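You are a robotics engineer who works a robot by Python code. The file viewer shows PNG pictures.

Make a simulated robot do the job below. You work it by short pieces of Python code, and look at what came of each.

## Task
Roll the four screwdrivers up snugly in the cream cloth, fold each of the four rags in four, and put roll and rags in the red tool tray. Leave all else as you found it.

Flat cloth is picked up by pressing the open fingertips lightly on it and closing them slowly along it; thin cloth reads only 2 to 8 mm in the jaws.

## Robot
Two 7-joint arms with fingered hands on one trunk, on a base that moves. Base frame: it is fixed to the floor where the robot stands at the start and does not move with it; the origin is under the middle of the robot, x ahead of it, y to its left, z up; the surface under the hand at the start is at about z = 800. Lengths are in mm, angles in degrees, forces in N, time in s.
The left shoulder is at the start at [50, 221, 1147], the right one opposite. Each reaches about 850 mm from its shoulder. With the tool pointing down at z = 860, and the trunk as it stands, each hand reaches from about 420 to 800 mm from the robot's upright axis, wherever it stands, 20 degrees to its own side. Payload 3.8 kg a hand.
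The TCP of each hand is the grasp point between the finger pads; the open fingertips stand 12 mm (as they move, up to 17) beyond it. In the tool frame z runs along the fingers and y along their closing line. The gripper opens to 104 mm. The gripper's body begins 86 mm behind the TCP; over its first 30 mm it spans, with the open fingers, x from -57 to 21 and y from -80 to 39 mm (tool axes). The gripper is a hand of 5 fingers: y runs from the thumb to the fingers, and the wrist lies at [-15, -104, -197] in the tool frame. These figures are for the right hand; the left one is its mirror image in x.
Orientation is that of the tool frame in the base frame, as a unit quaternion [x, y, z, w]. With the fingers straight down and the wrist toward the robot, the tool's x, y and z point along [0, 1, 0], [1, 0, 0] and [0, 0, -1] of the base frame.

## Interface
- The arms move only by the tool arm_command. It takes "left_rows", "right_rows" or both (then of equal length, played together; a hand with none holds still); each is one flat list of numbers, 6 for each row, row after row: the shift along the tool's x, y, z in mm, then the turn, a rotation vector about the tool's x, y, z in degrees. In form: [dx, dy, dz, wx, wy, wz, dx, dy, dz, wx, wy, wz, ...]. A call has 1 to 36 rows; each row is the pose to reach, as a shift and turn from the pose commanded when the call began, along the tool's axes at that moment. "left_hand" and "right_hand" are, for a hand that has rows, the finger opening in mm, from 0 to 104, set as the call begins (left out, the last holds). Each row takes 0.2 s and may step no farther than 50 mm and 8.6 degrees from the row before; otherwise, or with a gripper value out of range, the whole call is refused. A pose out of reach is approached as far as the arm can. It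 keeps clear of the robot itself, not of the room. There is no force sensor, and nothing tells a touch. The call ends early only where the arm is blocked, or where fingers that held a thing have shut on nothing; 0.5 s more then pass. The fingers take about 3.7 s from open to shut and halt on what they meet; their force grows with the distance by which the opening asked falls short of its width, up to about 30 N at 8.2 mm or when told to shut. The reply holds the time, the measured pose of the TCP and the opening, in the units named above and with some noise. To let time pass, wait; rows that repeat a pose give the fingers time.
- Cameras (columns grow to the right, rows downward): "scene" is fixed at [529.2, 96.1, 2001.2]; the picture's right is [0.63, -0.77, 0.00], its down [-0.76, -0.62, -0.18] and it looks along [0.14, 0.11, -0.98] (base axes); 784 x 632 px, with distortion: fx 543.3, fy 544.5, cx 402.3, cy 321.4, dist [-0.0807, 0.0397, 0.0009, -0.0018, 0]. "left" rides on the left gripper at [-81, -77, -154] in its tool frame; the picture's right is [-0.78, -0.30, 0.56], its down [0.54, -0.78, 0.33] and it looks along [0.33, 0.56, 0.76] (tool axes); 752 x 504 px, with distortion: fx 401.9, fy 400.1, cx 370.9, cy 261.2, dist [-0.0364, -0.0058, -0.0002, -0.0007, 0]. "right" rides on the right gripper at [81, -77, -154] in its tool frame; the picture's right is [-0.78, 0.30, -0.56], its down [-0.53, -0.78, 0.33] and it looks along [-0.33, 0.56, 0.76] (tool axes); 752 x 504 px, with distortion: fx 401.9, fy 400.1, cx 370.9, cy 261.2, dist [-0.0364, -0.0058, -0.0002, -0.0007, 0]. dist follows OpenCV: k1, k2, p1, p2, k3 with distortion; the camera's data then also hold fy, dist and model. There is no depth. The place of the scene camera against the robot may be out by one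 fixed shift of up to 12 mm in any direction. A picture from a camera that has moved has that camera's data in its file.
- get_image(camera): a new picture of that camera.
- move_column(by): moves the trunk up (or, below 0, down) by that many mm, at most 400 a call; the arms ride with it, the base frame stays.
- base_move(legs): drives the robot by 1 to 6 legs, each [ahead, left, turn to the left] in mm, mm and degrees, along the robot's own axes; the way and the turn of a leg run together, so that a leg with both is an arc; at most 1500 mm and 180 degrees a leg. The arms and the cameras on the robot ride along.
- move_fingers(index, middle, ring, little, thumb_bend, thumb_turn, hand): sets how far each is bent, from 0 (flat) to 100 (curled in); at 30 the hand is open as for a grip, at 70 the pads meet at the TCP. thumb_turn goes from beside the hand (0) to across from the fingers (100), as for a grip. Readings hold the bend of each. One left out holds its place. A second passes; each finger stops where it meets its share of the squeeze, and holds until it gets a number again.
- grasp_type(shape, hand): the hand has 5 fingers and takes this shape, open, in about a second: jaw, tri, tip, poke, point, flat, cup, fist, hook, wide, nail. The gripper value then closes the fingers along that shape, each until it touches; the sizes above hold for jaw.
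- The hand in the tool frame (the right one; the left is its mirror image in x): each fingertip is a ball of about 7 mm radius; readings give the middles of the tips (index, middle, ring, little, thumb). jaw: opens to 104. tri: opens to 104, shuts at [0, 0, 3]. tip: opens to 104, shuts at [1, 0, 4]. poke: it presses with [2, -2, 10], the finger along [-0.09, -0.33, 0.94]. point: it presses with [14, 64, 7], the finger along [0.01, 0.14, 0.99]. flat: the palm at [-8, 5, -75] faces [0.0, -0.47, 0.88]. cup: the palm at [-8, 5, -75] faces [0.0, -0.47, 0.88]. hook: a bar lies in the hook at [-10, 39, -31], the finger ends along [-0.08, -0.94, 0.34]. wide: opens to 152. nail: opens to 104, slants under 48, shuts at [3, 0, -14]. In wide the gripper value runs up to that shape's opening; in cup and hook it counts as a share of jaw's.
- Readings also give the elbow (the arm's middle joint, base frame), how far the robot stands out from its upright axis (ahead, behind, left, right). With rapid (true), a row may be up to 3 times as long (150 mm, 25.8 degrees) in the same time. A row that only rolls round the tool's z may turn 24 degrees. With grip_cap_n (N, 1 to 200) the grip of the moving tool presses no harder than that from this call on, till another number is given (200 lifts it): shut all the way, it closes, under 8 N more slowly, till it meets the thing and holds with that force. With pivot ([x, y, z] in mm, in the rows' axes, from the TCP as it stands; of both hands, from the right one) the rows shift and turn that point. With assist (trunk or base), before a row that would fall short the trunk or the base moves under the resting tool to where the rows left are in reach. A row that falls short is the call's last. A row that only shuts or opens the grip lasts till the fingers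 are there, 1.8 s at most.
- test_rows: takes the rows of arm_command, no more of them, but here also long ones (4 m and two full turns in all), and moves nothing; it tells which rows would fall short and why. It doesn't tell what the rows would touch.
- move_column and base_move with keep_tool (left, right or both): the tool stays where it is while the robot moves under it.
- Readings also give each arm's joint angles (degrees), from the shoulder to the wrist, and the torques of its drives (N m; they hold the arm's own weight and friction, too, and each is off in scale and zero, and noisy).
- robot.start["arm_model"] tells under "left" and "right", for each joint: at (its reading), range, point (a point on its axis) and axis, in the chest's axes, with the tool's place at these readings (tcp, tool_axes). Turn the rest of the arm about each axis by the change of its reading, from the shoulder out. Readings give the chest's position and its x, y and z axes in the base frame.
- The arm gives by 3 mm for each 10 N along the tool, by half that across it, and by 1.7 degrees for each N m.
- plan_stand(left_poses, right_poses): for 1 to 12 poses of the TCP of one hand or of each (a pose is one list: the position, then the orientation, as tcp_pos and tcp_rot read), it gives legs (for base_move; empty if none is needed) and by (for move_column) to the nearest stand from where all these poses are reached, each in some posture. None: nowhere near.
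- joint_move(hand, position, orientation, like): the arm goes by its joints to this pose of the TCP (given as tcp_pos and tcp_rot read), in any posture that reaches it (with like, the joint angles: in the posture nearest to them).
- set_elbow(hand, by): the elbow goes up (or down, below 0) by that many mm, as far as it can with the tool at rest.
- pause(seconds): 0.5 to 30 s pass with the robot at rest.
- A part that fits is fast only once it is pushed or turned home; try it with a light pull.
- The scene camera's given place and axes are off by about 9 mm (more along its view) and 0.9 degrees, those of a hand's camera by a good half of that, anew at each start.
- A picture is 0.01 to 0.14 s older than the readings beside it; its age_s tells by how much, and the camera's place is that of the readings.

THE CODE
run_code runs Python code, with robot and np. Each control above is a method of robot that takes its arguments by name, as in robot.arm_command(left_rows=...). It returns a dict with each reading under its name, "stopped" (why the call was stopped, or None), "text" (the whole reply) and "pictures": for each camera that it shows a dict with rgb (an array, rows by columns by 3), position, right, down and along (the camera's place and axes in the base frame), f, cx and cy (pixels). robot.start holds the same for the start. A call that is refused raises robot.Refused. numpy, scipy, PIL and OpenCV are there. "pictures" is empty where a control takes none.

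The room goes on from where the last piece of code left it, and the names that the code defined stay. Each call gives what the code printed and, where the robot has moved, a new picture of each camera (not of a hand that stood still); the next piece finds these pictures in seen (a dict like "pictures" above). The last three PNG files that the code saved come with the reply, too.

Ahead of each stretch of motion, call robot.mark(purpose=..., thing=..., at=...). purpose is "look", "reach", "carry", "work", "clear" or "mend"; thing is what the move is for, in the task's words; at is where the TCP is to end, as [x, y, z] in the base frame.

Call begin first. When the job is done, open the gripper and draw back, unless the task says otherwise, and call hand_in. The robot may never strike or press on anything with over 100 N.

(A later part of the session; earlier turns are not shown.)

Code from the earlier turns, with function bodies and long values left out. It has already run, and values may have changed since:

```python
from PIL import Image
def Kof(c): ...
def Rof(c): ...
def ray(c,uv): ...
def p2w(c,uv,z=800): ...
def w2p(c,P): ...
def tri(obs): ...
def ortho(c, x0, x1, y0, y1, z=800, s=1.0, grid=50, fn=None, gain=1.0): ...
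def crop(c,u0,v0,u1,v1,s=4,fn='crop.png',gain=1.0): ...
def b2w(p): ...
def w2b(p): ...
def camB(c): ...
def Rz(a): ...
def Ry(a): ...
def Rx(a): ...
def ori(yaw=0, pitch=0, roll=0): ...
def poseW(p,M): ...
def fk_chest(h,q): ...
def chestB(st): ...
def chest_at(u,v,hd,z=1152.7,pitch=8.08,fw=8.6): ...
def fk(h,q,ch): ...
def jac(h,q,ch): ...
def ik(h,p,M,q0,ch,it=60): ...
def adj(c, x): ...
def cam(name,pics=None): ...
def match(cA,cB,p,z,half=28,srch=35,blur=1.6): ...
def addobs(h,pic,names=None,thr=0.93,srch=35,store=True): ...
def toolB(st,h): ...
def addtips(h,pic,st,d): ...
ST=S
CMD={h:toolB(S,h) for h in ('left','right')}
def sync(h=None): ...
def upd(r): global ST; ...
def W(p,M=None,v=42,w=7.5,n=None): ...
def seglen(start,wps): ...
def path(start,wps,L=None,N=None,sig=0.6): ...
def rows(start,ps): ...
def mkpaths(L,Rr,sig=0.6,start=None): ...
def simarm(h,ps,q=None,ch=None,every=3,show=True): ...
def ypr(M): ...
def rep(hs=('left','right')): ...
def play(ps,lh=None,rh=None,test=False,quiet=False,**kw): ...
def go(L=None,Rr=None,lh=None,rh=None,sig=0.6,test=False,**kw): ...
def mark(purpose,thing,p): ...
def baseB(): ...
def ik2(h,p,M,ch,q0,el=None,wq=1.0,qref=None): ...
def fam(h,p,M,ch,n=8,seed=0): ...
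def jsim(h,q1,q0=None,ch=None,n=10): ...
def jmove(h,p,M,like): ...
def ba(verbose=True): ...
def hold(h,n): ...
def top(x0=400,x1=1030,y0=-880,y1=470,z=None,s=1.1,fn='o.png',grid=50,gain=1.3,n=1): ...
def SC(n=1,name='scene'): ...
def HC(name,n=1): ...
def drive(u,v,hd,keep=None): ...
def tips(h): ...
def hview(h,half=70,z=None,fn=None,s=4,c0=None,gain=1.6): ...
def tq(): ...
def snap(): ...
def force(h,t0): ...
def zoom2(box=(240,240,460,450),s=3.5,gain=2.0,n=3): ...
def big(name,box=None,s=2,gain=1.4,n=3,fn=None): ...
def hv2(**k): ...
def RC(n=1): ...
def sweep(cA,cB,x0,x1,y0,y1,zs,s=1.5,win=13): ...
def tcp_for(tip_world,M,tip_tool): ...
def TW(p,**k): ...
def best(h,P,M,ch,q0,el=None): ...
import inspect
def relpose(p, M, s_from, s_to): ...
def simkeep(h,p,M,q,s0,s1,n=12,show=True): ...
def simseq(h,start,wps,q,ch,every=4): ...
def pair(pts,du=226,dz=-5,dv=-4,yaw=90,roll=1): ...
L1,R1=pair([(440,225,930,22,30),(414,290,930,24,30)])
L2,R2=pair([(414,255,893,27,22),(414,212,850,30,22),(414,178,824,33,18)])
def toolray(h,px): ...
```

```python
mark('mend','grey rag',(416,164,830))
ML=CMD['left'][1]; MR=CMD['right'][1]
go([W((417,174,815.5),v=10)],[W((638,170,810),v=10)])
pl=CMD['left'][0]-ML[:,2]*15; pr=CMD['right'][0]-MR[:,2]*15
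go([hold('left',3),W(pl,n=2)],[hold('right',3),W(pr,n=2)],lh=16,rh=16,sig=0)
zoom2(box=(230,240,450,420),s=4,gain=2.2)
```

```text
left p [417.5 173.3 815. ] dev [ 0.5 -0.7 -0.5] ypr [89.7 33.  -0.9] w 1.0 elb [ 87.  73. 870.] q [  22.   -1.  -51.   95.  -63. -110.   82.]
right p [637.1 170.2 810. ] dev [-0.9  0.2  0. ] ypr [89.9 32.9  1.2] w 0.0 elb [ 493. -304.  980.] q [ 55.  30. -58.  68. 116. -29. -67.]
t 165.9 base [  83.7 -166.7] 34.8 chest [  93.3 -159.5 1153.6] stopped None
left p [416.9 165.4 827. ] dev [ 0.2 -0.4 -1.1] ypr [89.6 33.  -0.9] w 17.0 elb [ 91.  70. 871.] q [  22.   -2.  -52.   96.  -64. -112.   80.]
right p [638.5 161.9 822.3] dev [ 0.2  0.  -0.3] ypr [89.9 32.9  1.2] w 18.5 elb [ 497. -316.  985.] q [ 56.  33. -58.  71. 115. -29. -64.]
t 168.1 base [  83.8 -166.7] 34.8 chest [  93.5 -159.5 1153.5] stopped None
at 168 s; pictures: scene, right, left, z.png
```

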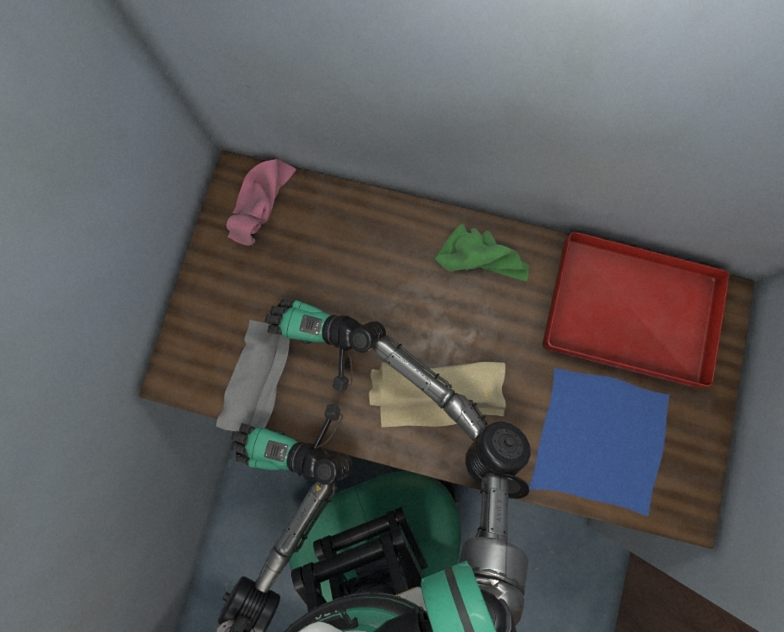

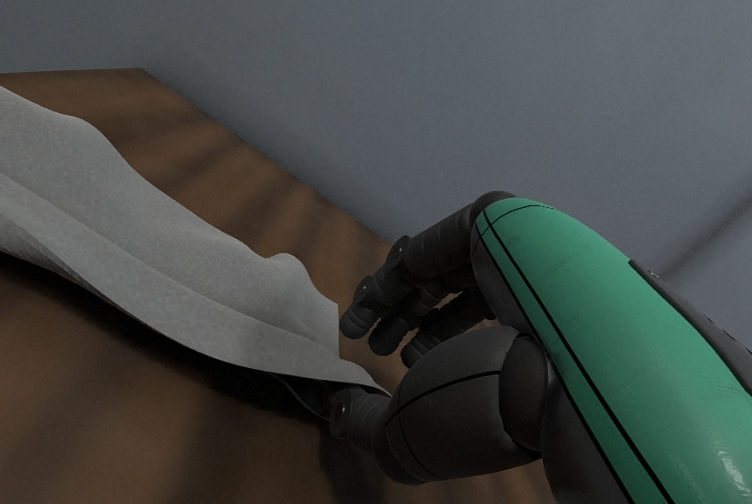

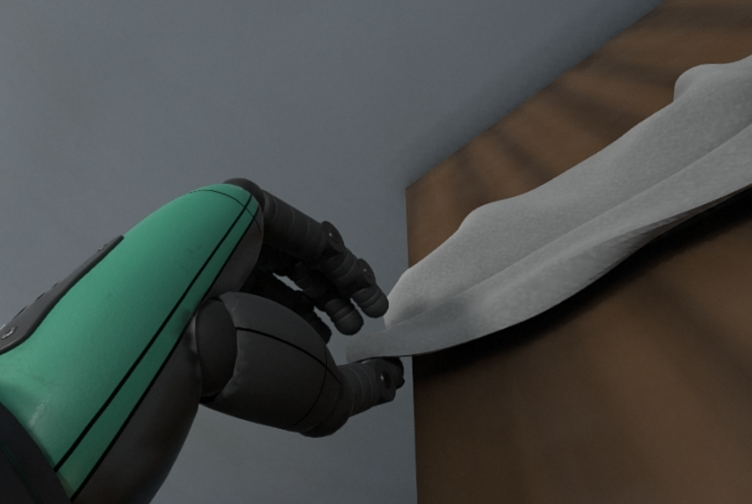

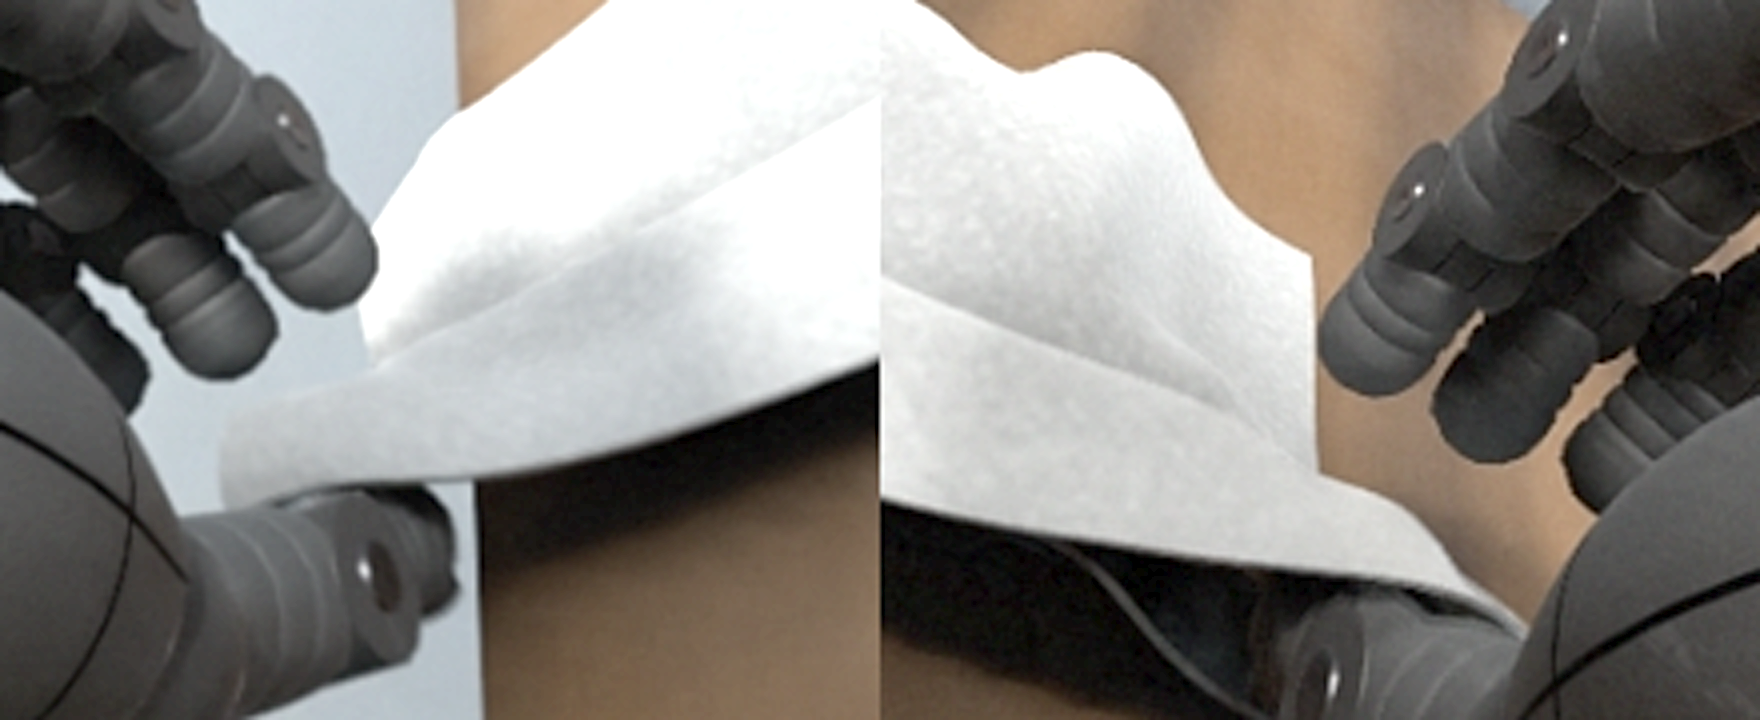

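```python
a=top(360,720,60,330,s=2.5,n=3,z=810)
b=ortho(HC('left',2),360,720,60,330,z=815,s=2.5,gain=1.7); c=ortho(HC('right',2),360,720,60,330,z=810,s=2.5,gain=1.7)
Image.fromarray(np.hstack([a,b,c])).save('o.png')
print(tips('left').round()[[0,1,4]],tips('right').round()[[0,1,4]])
for h,px in (('left',(349,358)),('left',(385,357)),('right',(385,392)),('right',(345,381))):
    o,d=toolray(h,px)
    print(h,[ (o+d*t).round() for t in (160,170,180,190)])
```

```text
[[423. 180. 832.]
 [406. 180. 832.]
 [418. 151. 812.]] [[632. 176. 827.]
 [649. 177. 827.]
 [639. 146. 809.]]
left [array([ -1., -17., -26.]), array([  4., -13., -18.]), array([  9.,  -9., -10.]), array([14., -6., -2.])]
left [array([-12., -20., -18.]), array([ -8., -17.,  -9.]), array([ -3., -14.,  -1.]), array([  1., -10.,   7.])]
right [array([ -4., -18., -22.]), array([ -9., -15., -14.]), array([-14., -12.,  -6.]), array([-19.,  -9.,   2.])]
right [array([ 10., -19., -14.]), array([  5., -16.,  -6.]), array([  1., -13.,   3.]), array([ -3., -10.,  11.])]
at 168 s; pictures: none, as the robot has not moved
```

View o.png

```text
The path o.png is not an absolute path, it should start with `/`. Maybe you meant /o.png?
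```

```python
Image.fromarray(np.hstack([a,b,c])).save('o2.png'); import os; print(os.getcwd())
```

```text
/workdir/runs/start0
at 168 s; pictures: none, as the robot has not moved
```

View /workdir/runs/start0/o2.png

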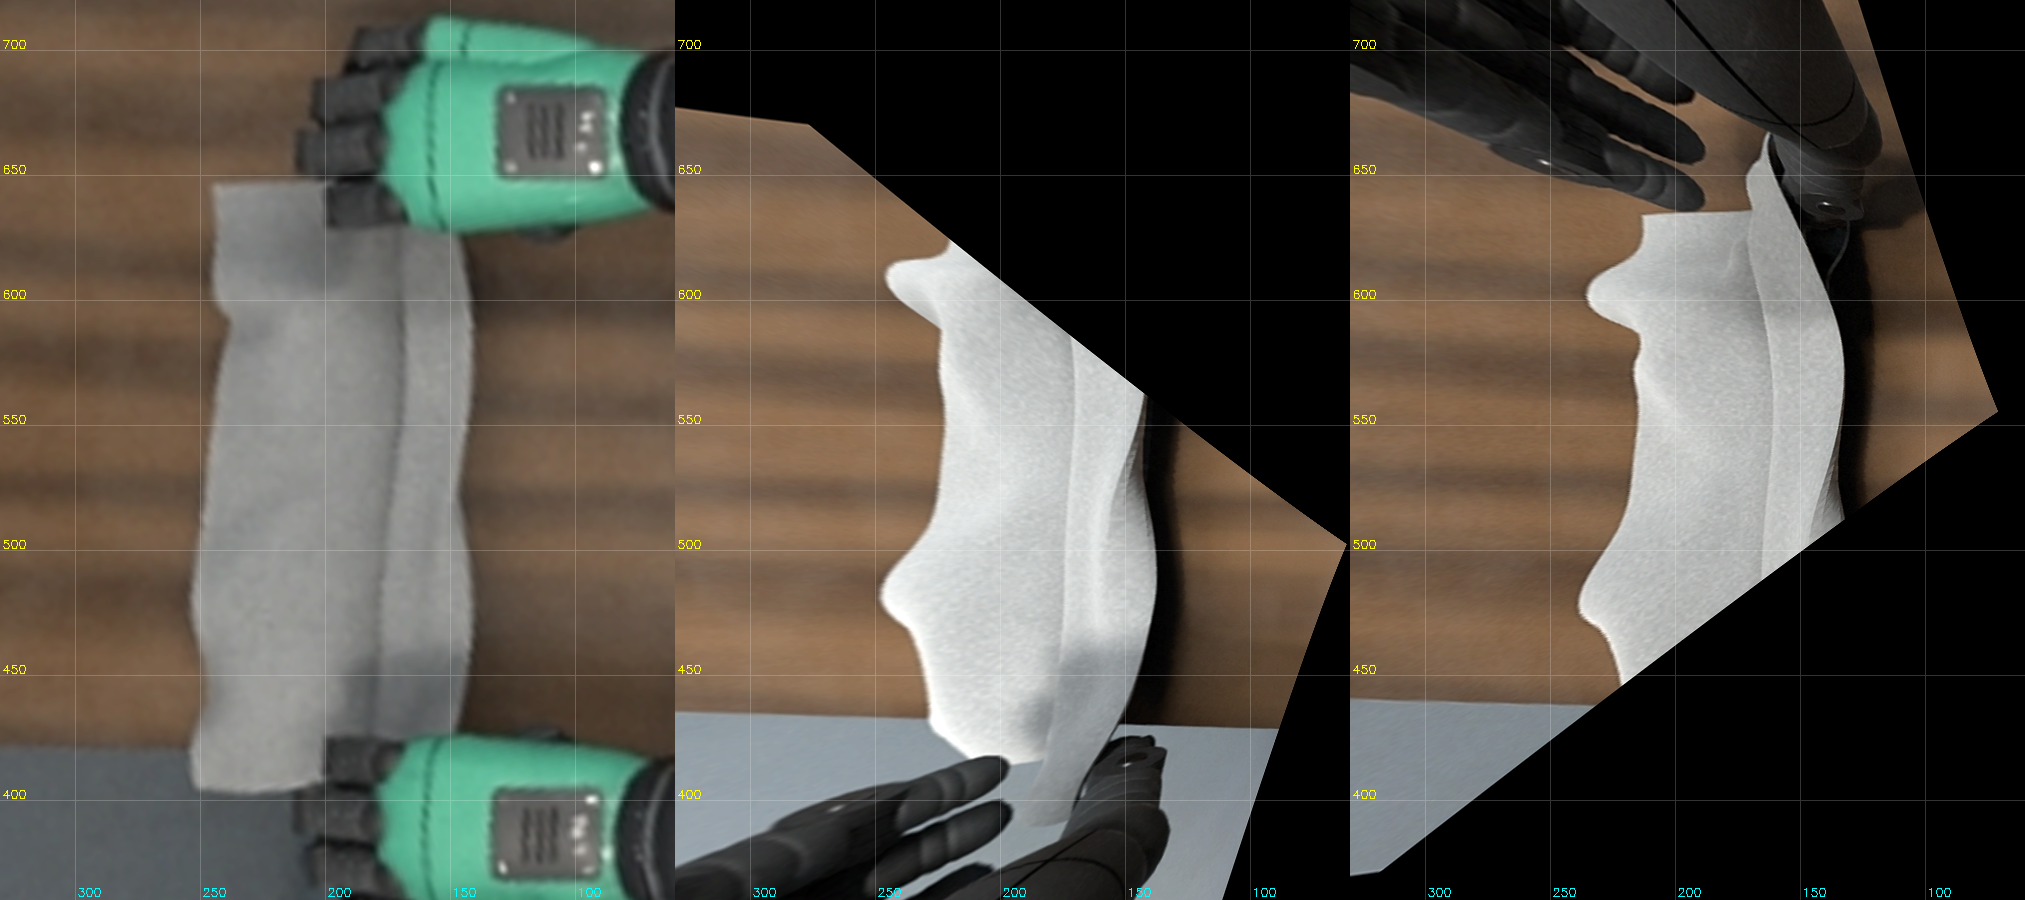

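```python
go([hold('left',5)],[hold('right',5)],lh=0,rh=0,sig=0,grip_cap_n=25)
if ST['left_gripper_width']<12:
    L1,R1=pair([(416,185,880,30,25),(414,250,945,24,30),(413,305,950,22,30)],du=230)
    go(L1,R1)
```

```text
left p [417.  165.7 826.9] dev [ 0.2 -0.1 -1.2] ypr [89.7 33.  -0.8] w 0.0 elb [ 91.  70. 871.] q [  22.   -2.  -52.   96.  -64. -112.   80.]
right p [638.3 162.1 822.1] dev [-0.   0.2 -0.5] ypr [89.9 32.9  1.2] w 0.0 elb [ 497. -316.  985.] q [ 56.  33. -58.  71. 115. -29. -64.]
t 170.7 base [  83.7 -166.7] 34.8 chest [  93.5 -159.4 1153.6] stopped None
left p [413.9 304.1 949.1] dev [ 0.9 -0.9 -0.9] ypr [89.9 21.8 -1.1] w 0.0 elb [131. 121. 897.] q [  34.    0.  -26.  109.  -49. -109.   53.]
right p [643.2 301.1 945.6] dev [0.2 0.1 0.6] ypr [90.1 22.2  1. ] w 0.0 elb [ 487. -148. 1096.] q [ 86.   5. -70.  35. 105. -42. -45.]
t 173.0 base [  83.7 -166.7] 34.8 chest [  93.9 -159.7 1153.4] stopped None
at 173 s; pictures: scene, right, left
```

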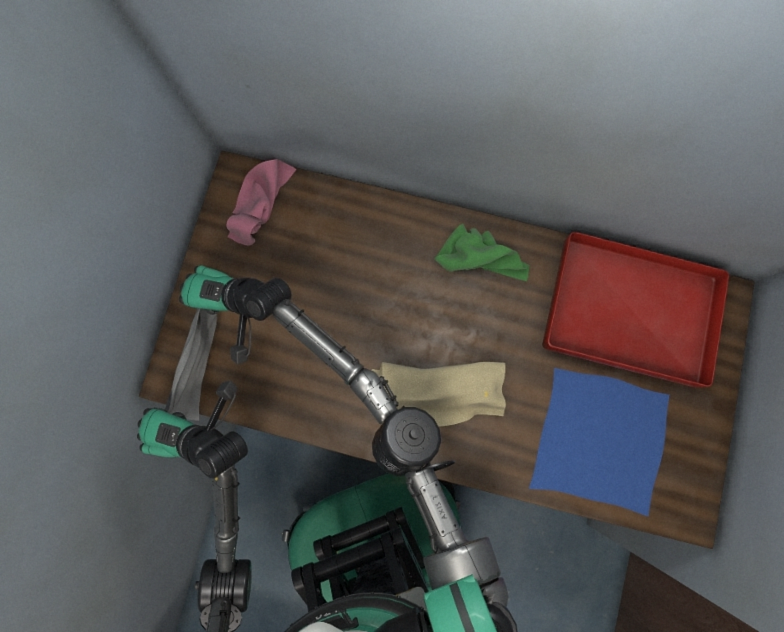

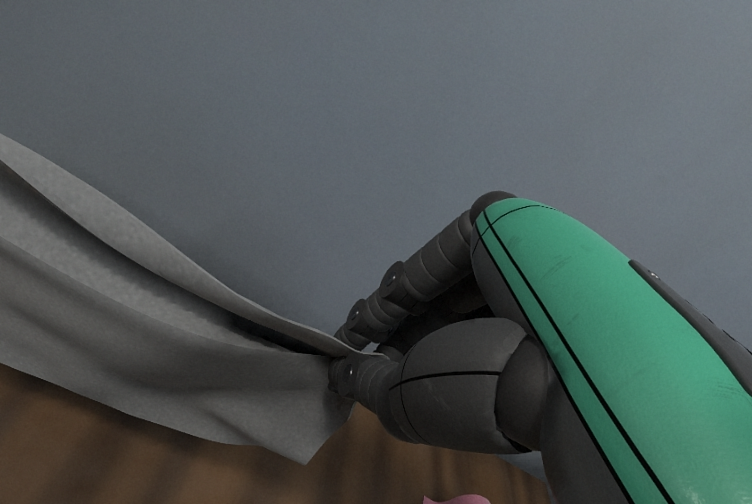

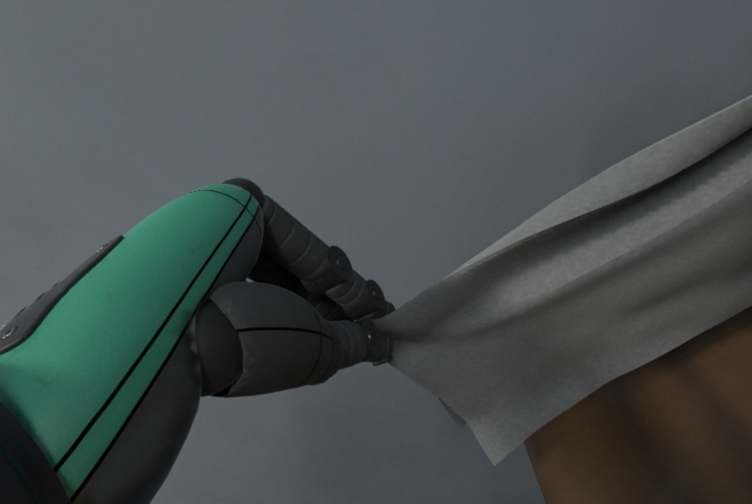

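```python
big('left',box=(330,60,752,504),s=2.2,gain=2.0,fn='l.png'); big('right',box=(0,100,440,504),s=2.2,gain=2.0,fn='r.png')
top(380,700,200,400,s=3,n=4,z=925,fn='t.png')
print(ST['left_fingertips'],ST['right_fingertips'])
```

```text
[[-7.5, 6.9, 5.1], [12.4, 3.5, 4.3], [28.5, 0.5, -0.1], [42.4, 2.0, -12.3], [-0.2, -3.8, 3.9]] [[4.6, 7.2, 5.3], [-13.4, 1.9, 5.0], [-28.5, 0.4, 0.1], [-43.4, 2.0, -12.6], [1.2, -6.8, 3.0]]
at 175 s; pictures: l.png, r.png, t.png
```

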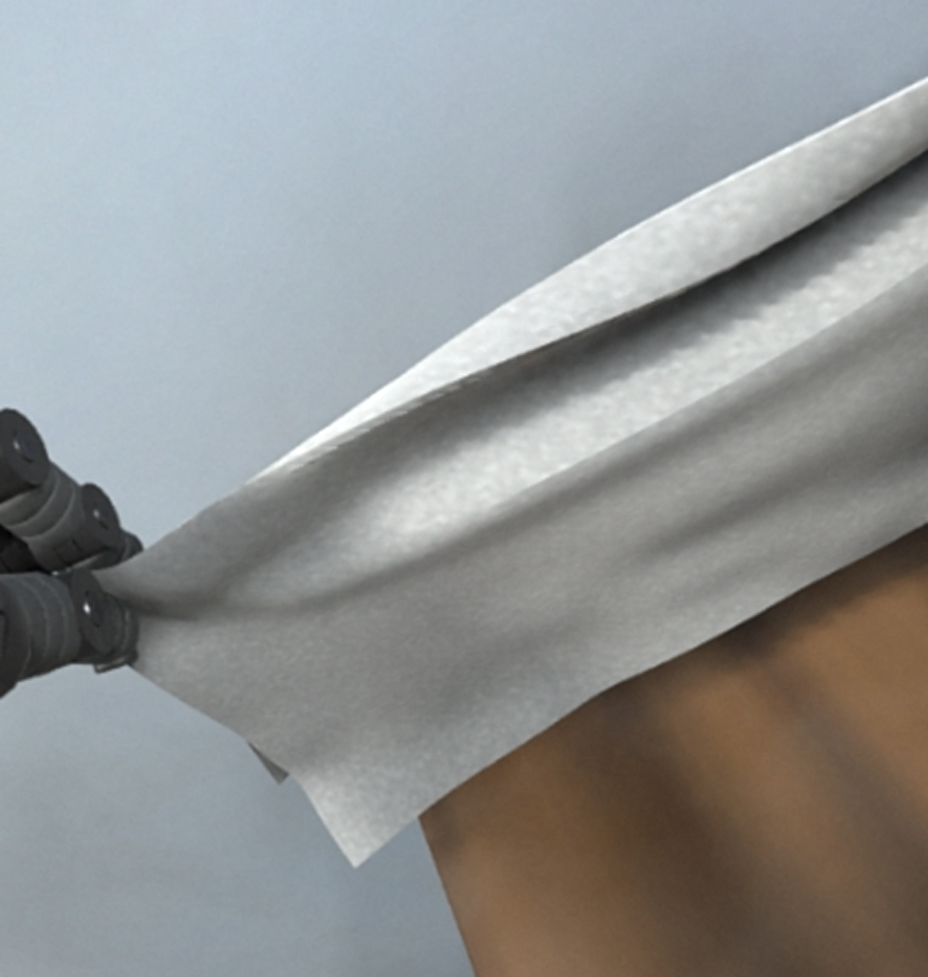

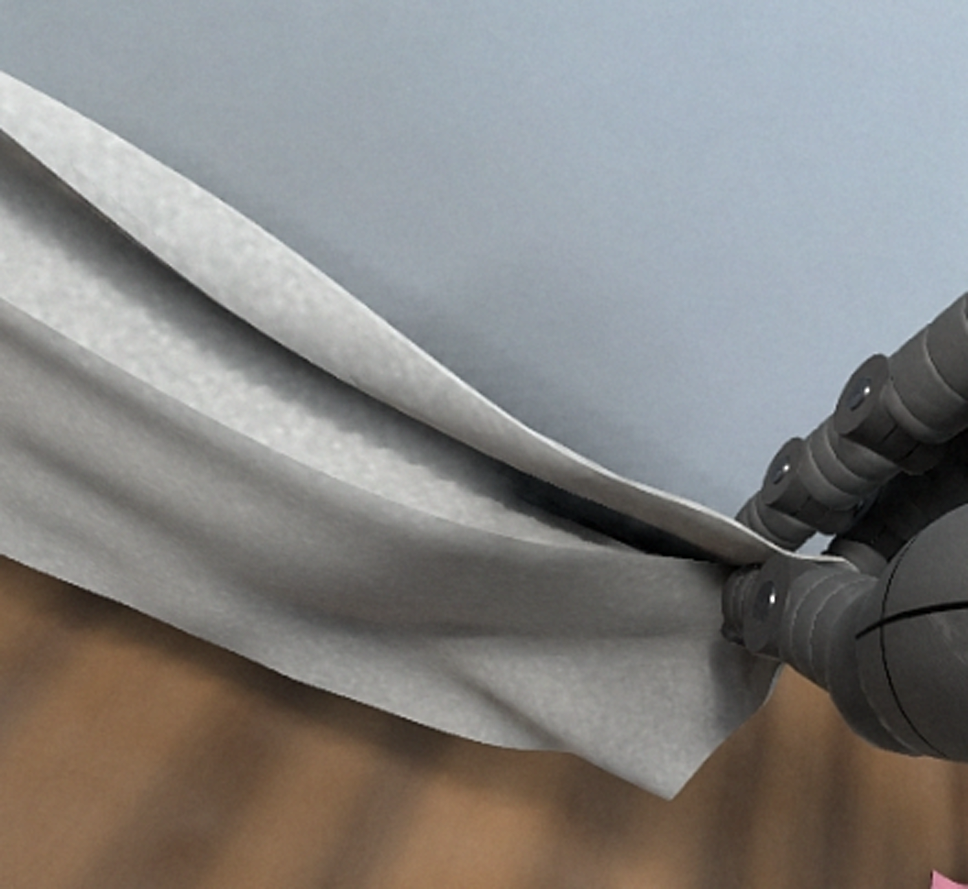

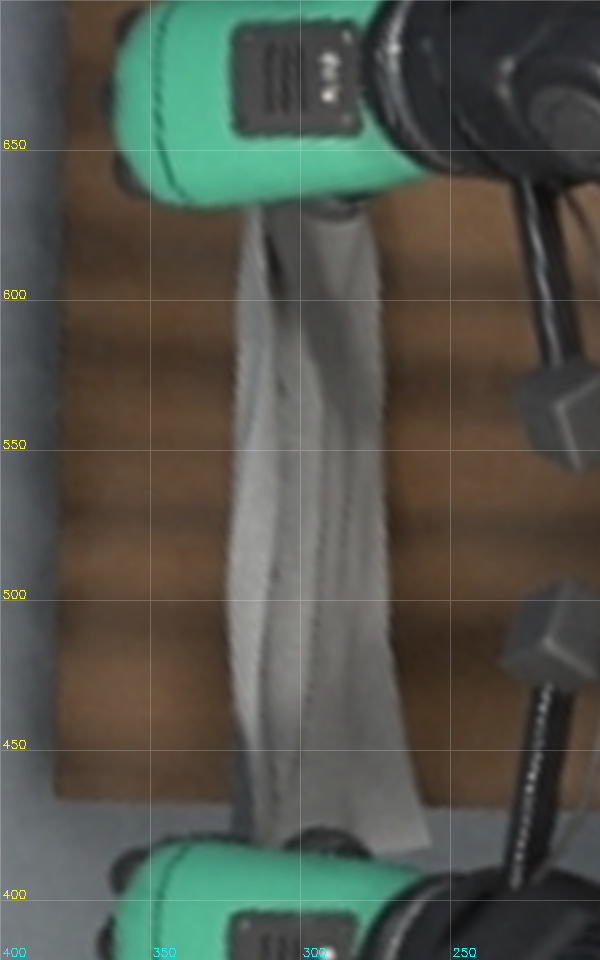

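```python
cs,cl,cr=HC('scene'),HC('left'),HC('right')
uv=w2p(cs,np.array([[418,257,925.]]))[0]
print('near corner',tri([(cs,uv),(cl,np.array([494.,466]))]))
# lower edge: intersect hand-cam rays with the scene's sight plane of that edge
def onplane(c,px,A,B,o):
    n=np.cross(A-o,B-o); d=ray(c,np.array(px,float))[0]; p=np.array(c['position']); return p+d*((o-p)@n/(d@n))
A,B=np.array([490,271,925.]),np.array([620,274,925.])
for px in [(610,380),(680,342),(750,306)]: print('L',onplane(cl,px,A,B,np.array(cs['position'])).round())
for px in [(2,364),(130,414),(230,444),(306,464)]: print('R',onplane(cr,px,A,B,np.array(cs['position'])).round())
```

```text
near corner (array([407.1, 292.2, 819.9]), [array([1.5, 0.9]), array([-0.9, -6.7])])
L [490. 322. 793.]
L [535. 318. 804.]
L [577. 320. 804.]
R [476. 374. 656.]
R [585. 363. 691.]
R [655. 338. 761.]
R [695. 319. 813.]
at 175 s; pictures: none, as the robot has not moved
```

```python
mark('work','grey rag',(412,160,820))
L2,R2=pair([(412,255,936,25,25),(412,215,905,28,25),(412,182,860,31,22),(412,160,820,34,18)],du=231)
go(L2,R2)
a=top(360,720,60,330,s=2.5,n=3,z=805)
```

```text
left p [412.6 159.4 819.1] dev [ 0.6 -0.6 -0.9] ypr [89.7 34.  -1. ] w 0.0 elb [ 87.  70. 869.] q [  22.   -1.  -53.   96.  -65. -112.   82.]
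right p [642.7 155.3 815.2] dev [-0.3 -0.7  0.2] ypr [90.  33.8  1.1] w 0.0 elb [ 494. -319.  981.] q [ 54.  33. -57.  70. 119. -29. -69.]
t 177.2 base [  83.7 -166.7] 34.8 chest [  93.5 -159.5 1153.1] stopped None
at 177 s; pictures: scene, right, left, o.png
```

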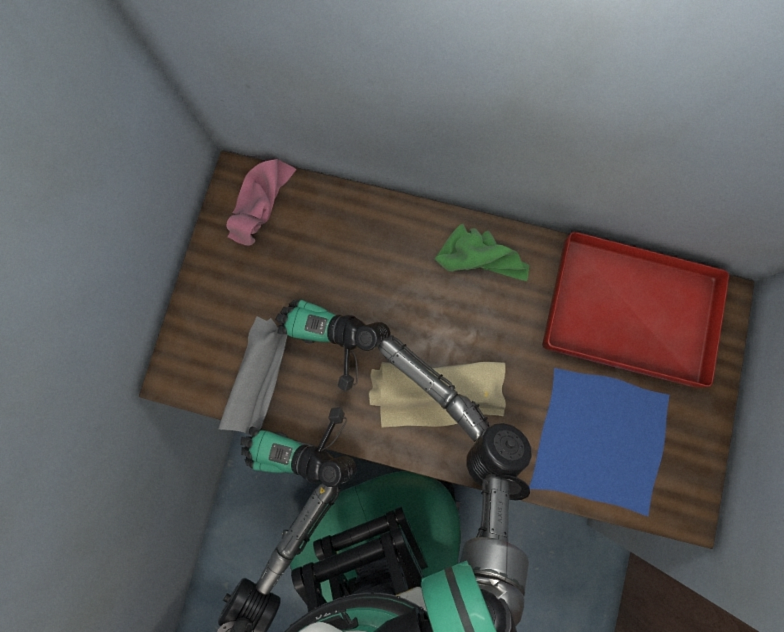

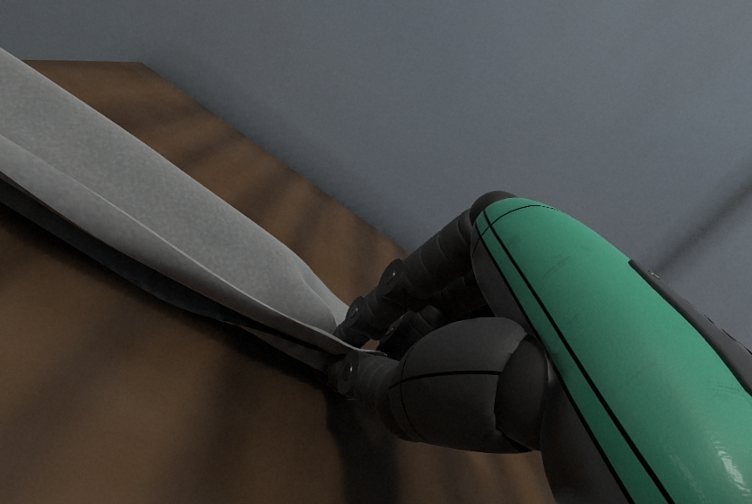

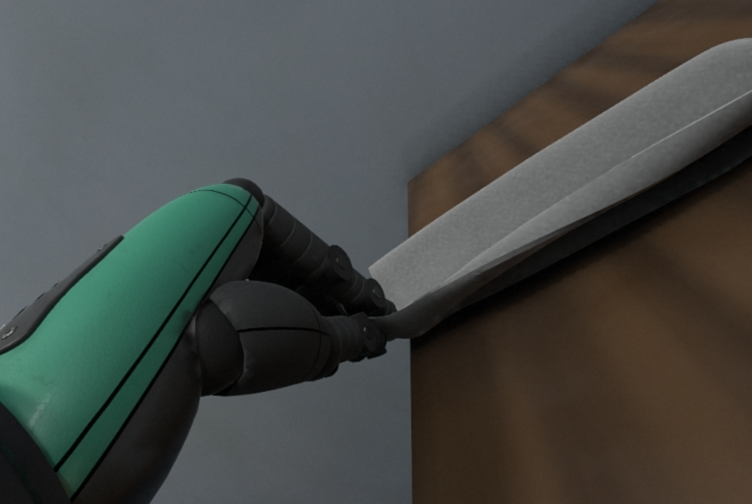

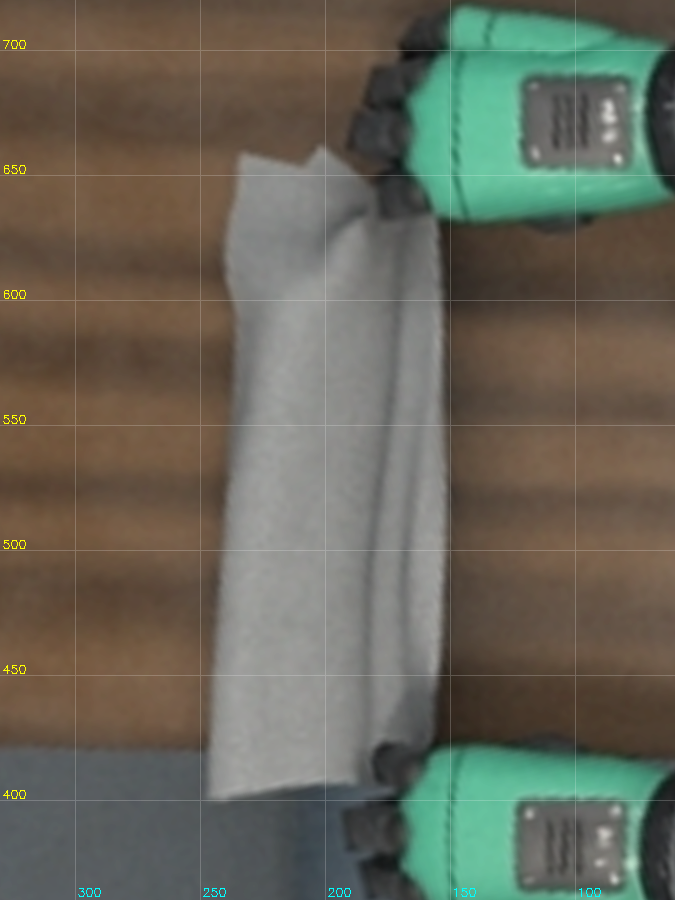

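```python
mark('clear','grey rag',(412,110,850))
go([hold('left',2),W((412,140,822),v=15),W((412,105,850),v=30)],[hold('right',2),W((643,136,818),v=15),W((643,101,846),v=30)],lh=20,rh=20)
a=top(360,720,60,330,s=2.5,n=3,z=805)
```

```text
left p [411.9 104.7 849.4] dev [-0.1 -0.3 -0.6] ypr [89.8 33.9 -0.9] w 22.0 elb [ 96.  24. 872.] q [  18.  -10.  -55.   96.  -74. -115.   77.]
right p [643.2 100.9 846. ] dev [ 0.2 -0.1  0. ] ypr [89.8 33.7  1.3] w 20.0 elb [ 498. -378.  999.] q [ 52.  45. -56.  83. 120. -29. -64.]
t 179.5 base [  83.7 -166.7] 34.8 chest [  93.6 -159.3 1153.4] stopped None
at 179 s; pictures: scene, right, left, o.png
```

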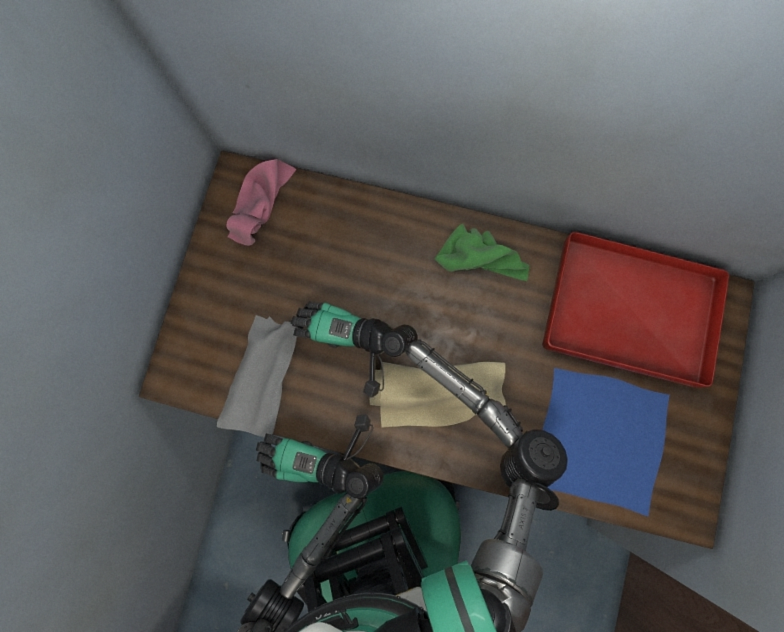

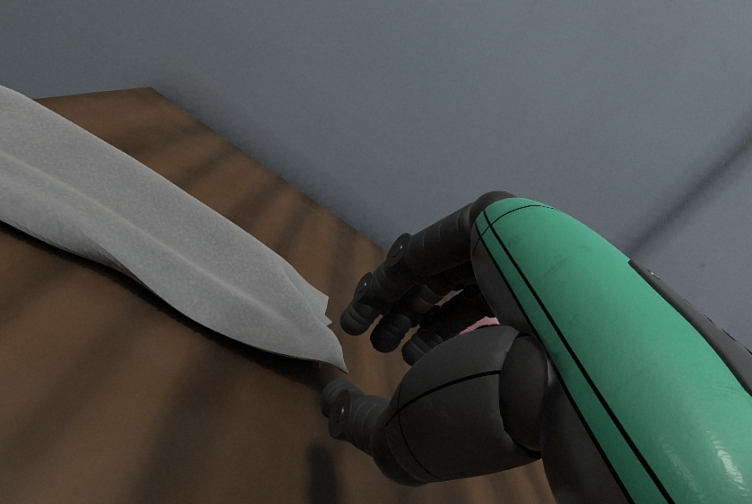

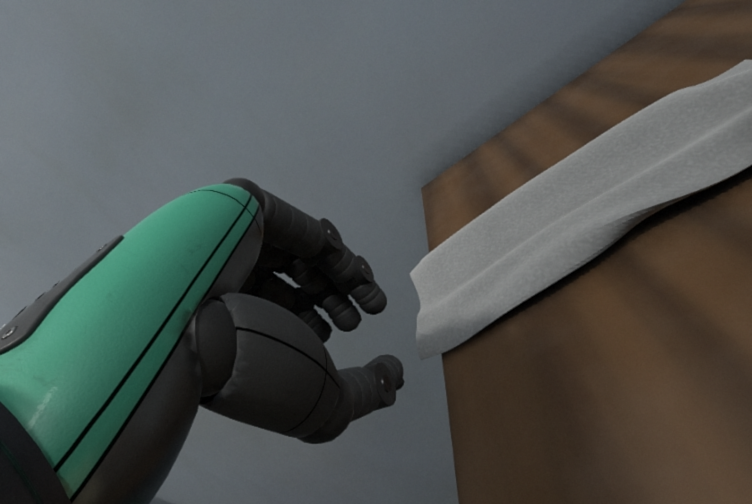

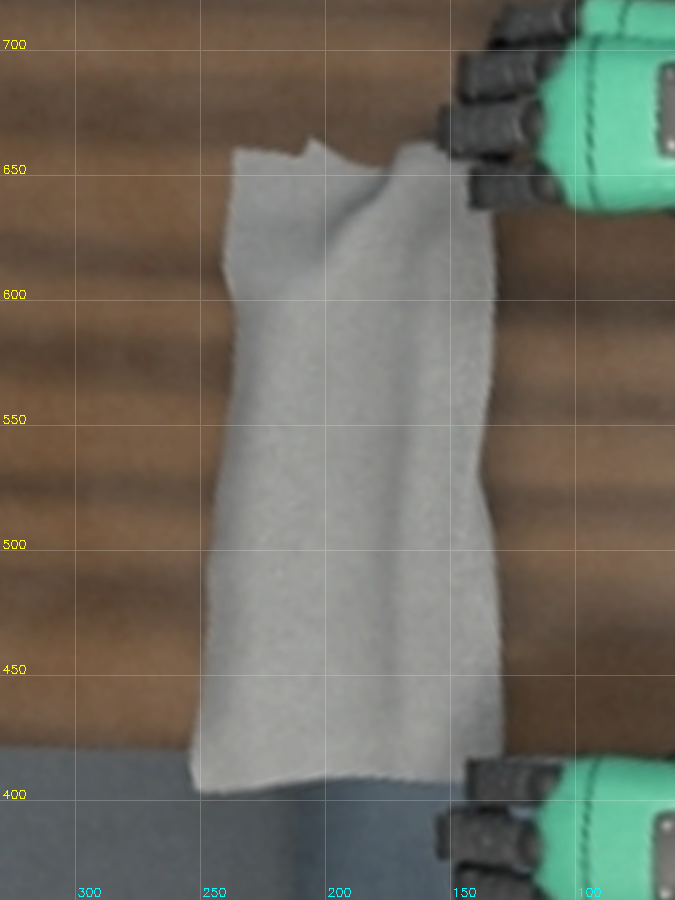

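```python
big('left',box=(380,30,752,390),s=2.8,gain=2.0,fn='l.png'); big('right',box=(0,70,380,420),s=2.8,gain=2.0,fn='r.png')
cs,cl,cr=HC('scene'),HC('left'),HC('right')
def sp(u,v,z=805): return w2p(cs,np.array([[u,v,z*1.0]]))[0]
print(tri([(cs,sp(404,252)),(cl,np.array([410.,273]))]))
print(tri([(cs,sp(660,237)),(cr,np.array([328.,297])),(cl,np.array([745.,60]))]))
print(tri([(cs,sp(664,206)),(cr,np.array([332.,322]))]))
print(tri([(cs,sp(527,139)),(cr,np.array([118.,267])),(cl,np.array([630.,226]))]))
```

```text
(array([401.7, 255.3, 794. ]), [array([-0. ,  0.6]), array([ 1.2, -0.9])])
(array([661.9, 238.2, 795.9]), [array([ 0.8, -0.2]), array([ 5.5, -4. ]), array([-1.8,  8.7])])
(array([666.3, 210.7, 788.5]), [array([ 0.1, -0.1]), array([-0.3, -0.3])])
(array([532.5, 139.4, 801.5]), [array([ 0.9, -2.4]), array([ -0.6, -10.7]), array([-0.3,  9.7])])
at 179 s; pictures: l.png, r.png
```

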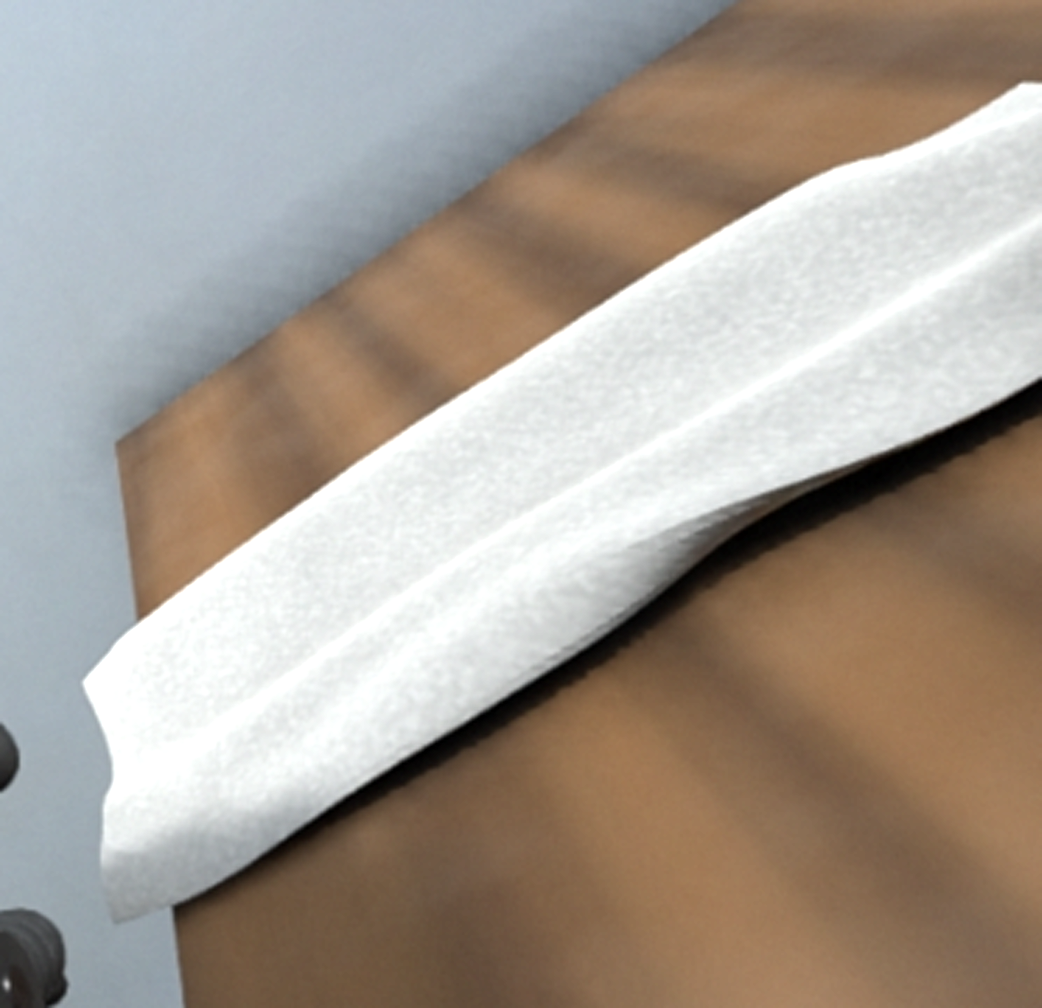

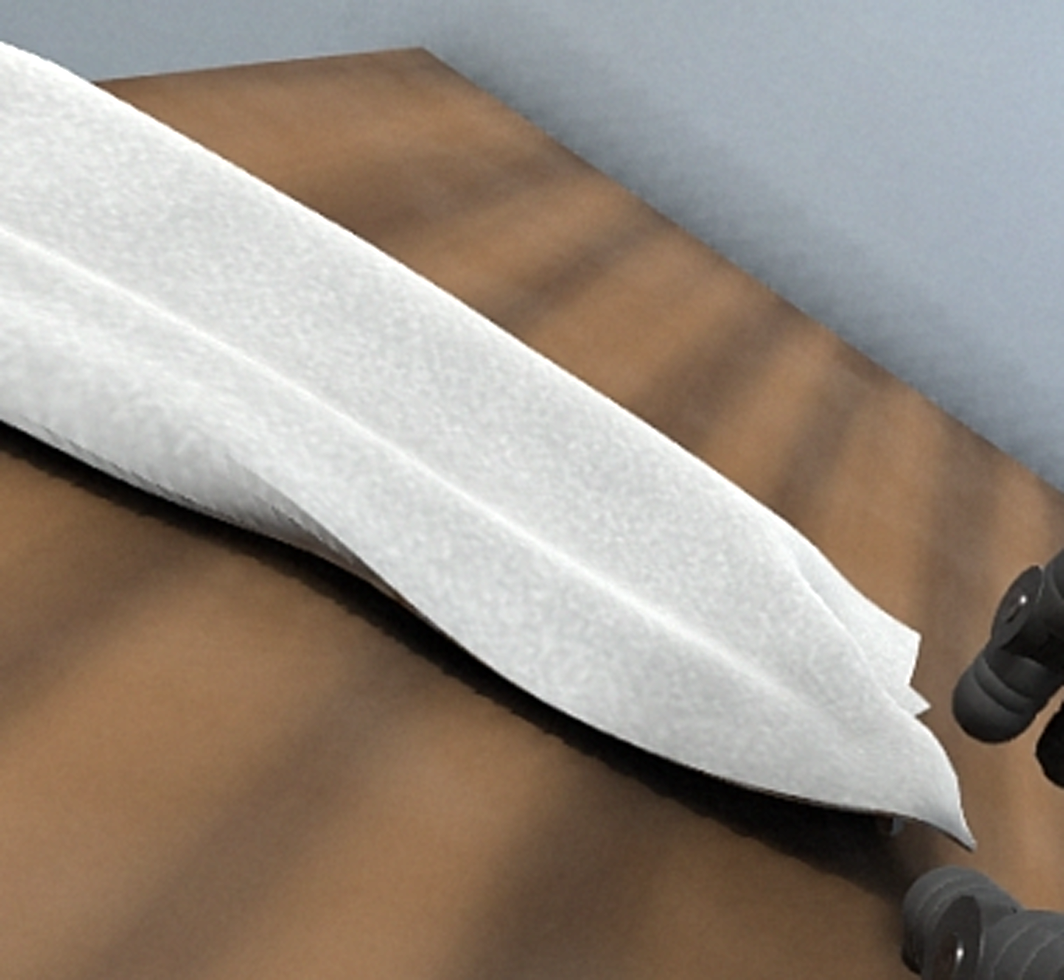

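```python
o=np.array(cs['position']); print(o)
A,B=np.array([580,133,805.]),np.array([630,133.5,805.])
for px in [(165,307),(200,329),(250,346),(300,358),(325,361),(347,373)]: print('R',px,onplane(cr,px,A,B,o).round(1))
for px in [(165,318),(250,352),(300,372)]: print('shadow',p2w(cr,np.array(px,float),795).round())
print('lower bit',p2w(cr,np.array((319,367.)),797).round())
print(tips('right').round(1)[[0,1,4]])
print(p2w(cr,np.array((328,297.)),796).round(),p2w(cr,np.array((332,322.)),796).round())
# bench corner check in both frames
print(p2w(cr,np.array((151,88.)),795).round(),p2w(cl,np.array((422,188.)),800.5).round(),p2w(cl,np.array((455,500.)),800.5).round())
```

```text
[ 518.4 -138.8 1992.1]
R (165, 307) [563.5 136.1 790.7]
R (200, 329) [584.1 136.9 788. ]
R (250, 346) [610.5 135.8 794.2]
R (300, 358) [636.  133.7 804.3]
R (325, 361) [647.6 132.2 811.4]
R (347, 373) [662.6 132.4 811.2]
shadow [567. 124. 795.]
shadow [611. 131. 795.]
shadow [642. 135. 795.]
lower bit [653. 144. 797.]
[[637.9 117.3 851.5]
 [654.2 116.3 852.8]
 [643.   88.1 833.3]]
[657. 227. 796.] [662. 198. 796.]
[426. 419. 795.] [430. 423. 800.] [417.  49. 800.]
at 179 s; pictures: none, as the robot has not moved
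```

```python
mark('mend','grey rag',(645,133,819))
MR=ori(90,40,1); ML=ori(5,0.8,0)
L=[W((445,125,858),ori(30,10,0)),W((459,143,830),ML,v=25),W((459,143,812.5),v=12)]
Rr=[W((645,108,822),MR,v=12),W((645,120,819),v=8),W((645,133,819),v=8)]
go(L,Rr,test=True)
go(L,Rr,lh=22,rh=22)
zoom2(box=(230,240,450,420),s=4,gain=2.0)
```

```text
left 0 [414.2 106.3 850.5] q [  18.   -8.  -55.   99.  -72. -113.   75.] err 0.0 0.0 elb [ 90.  29. 869.] wr [384. -86. 960.]
left 3 [425.3 113.  853.2] q [  16.   -0.  -52.  114.  -57. -101.   61.] err 0.0 0.0 elb [ 59.  57. 861.] wr [344. -45. 990.]
left 6 [436.6 119.9 856. ] q [ 15.   6. -44. 123. -33. -91.  45.] err 0.0 0.0 elb [ 40.  87. 861.] wr [ 321.   17. 1017.]
left 9 [448.1 129.  851.7] q [ 19.  11. -34. 124.  -5. -86.  26.] err 0.0 0.0 elb [ 40. 121. 868.] wr [ 323.   87. 1033.]
left 12 [458.4 142.2 827.8] q [ 25.  15. -30. 115.  18. -83.   9.] err 0.0 0.0 elb [ 52. 154. 881.] wr [ 349.  145. 1023.]
left 14 [459.  143.  812.5] q [ 24.  15. -30. 113.  18. -80.   7.] err 0.1 0.0 elb [ 48. 154. 880.] wr [ 351.  149. 1008.]
right 0 [643.1 101.5 844.4] q [ 51.  45. -55.  82. 120. -29. -66.] err 0.1 0.0 elb [ 496. -377.  995.] wr [662. -96. 948.]
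right 3 [643.8 103.8 836.4] q [ 48.  43. -52.  80. 123. -30. -72.] err 0.1 0.0 elb [ 490. -373.  984.] wr [662. -97. 933.]
right 6 [644.5 106.2 828.1] q [ 45.  40. -49.  78. 126. -31. -77.] err 0.1 0.0 elb [ 482. -368.  972.] wr [663. -98. 917.]
right 9 [645.  110.7 821.4] q [ 44.  38. -47.  76. 127. -32. -81.] err 0.0 0.0 elb [ 477. -361.  963.] wr [663. -96. 905.]
right 12 [645.  122.  819.1] q [ 45.  36. -47.  74. 127. -32. -81.] err 0.0 0.0 elb [ 477. -350.  962.] wr [663. -85. 903.]
right 14 [645. 133. 819.] q [ 46.  34. -48.  72. 126. -32. -81.] err 0.0 0.0 elb [ 478. -340.  962.] wr [663. -74. 903.]
15 rows: every row is in reach
left fingertips at the last pose, as now bent (base frame): [[373.0, 328.0, 808.0], [364.0, 343.0, 808.0], [356.0, 356.0, 812.0], [351.0, 372.0, 824.0], [340.0, 315.0, 809.0]]
right fingertips at the last pose, as now bent (base frame): [[516.0, 406.0, 827.0], [531.0, 413.0, 827.0], [547.0, 419.0, 829.0], [563.0, 419.0, 840.0], [533.0, 384.0, 805.0]]
left p [459.6 142.6 814.6] dev [ 0.6 -0.4  2.1] ypr [ 4.9  1.  -0.2] w 21.5 elb [ 45. 178. 890.] q [ 27.  20. -34. 113.  22. -78.  12.]
right p [645.4 132.3 819.3] dev [ 0.4 -0.7  0.3] ypr [90.1 39.9  1. ] w 22.0 elb [ 478. -339.  961.] q [ 46.  34. -47.  72. 125. -32. -81.]
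t 183.5 base [  83.7 -166.7] 34.8 chest [  93.1 -159.6 1153.4] stopped None
at 183 s; pictures: scene, right, left, z.png
```

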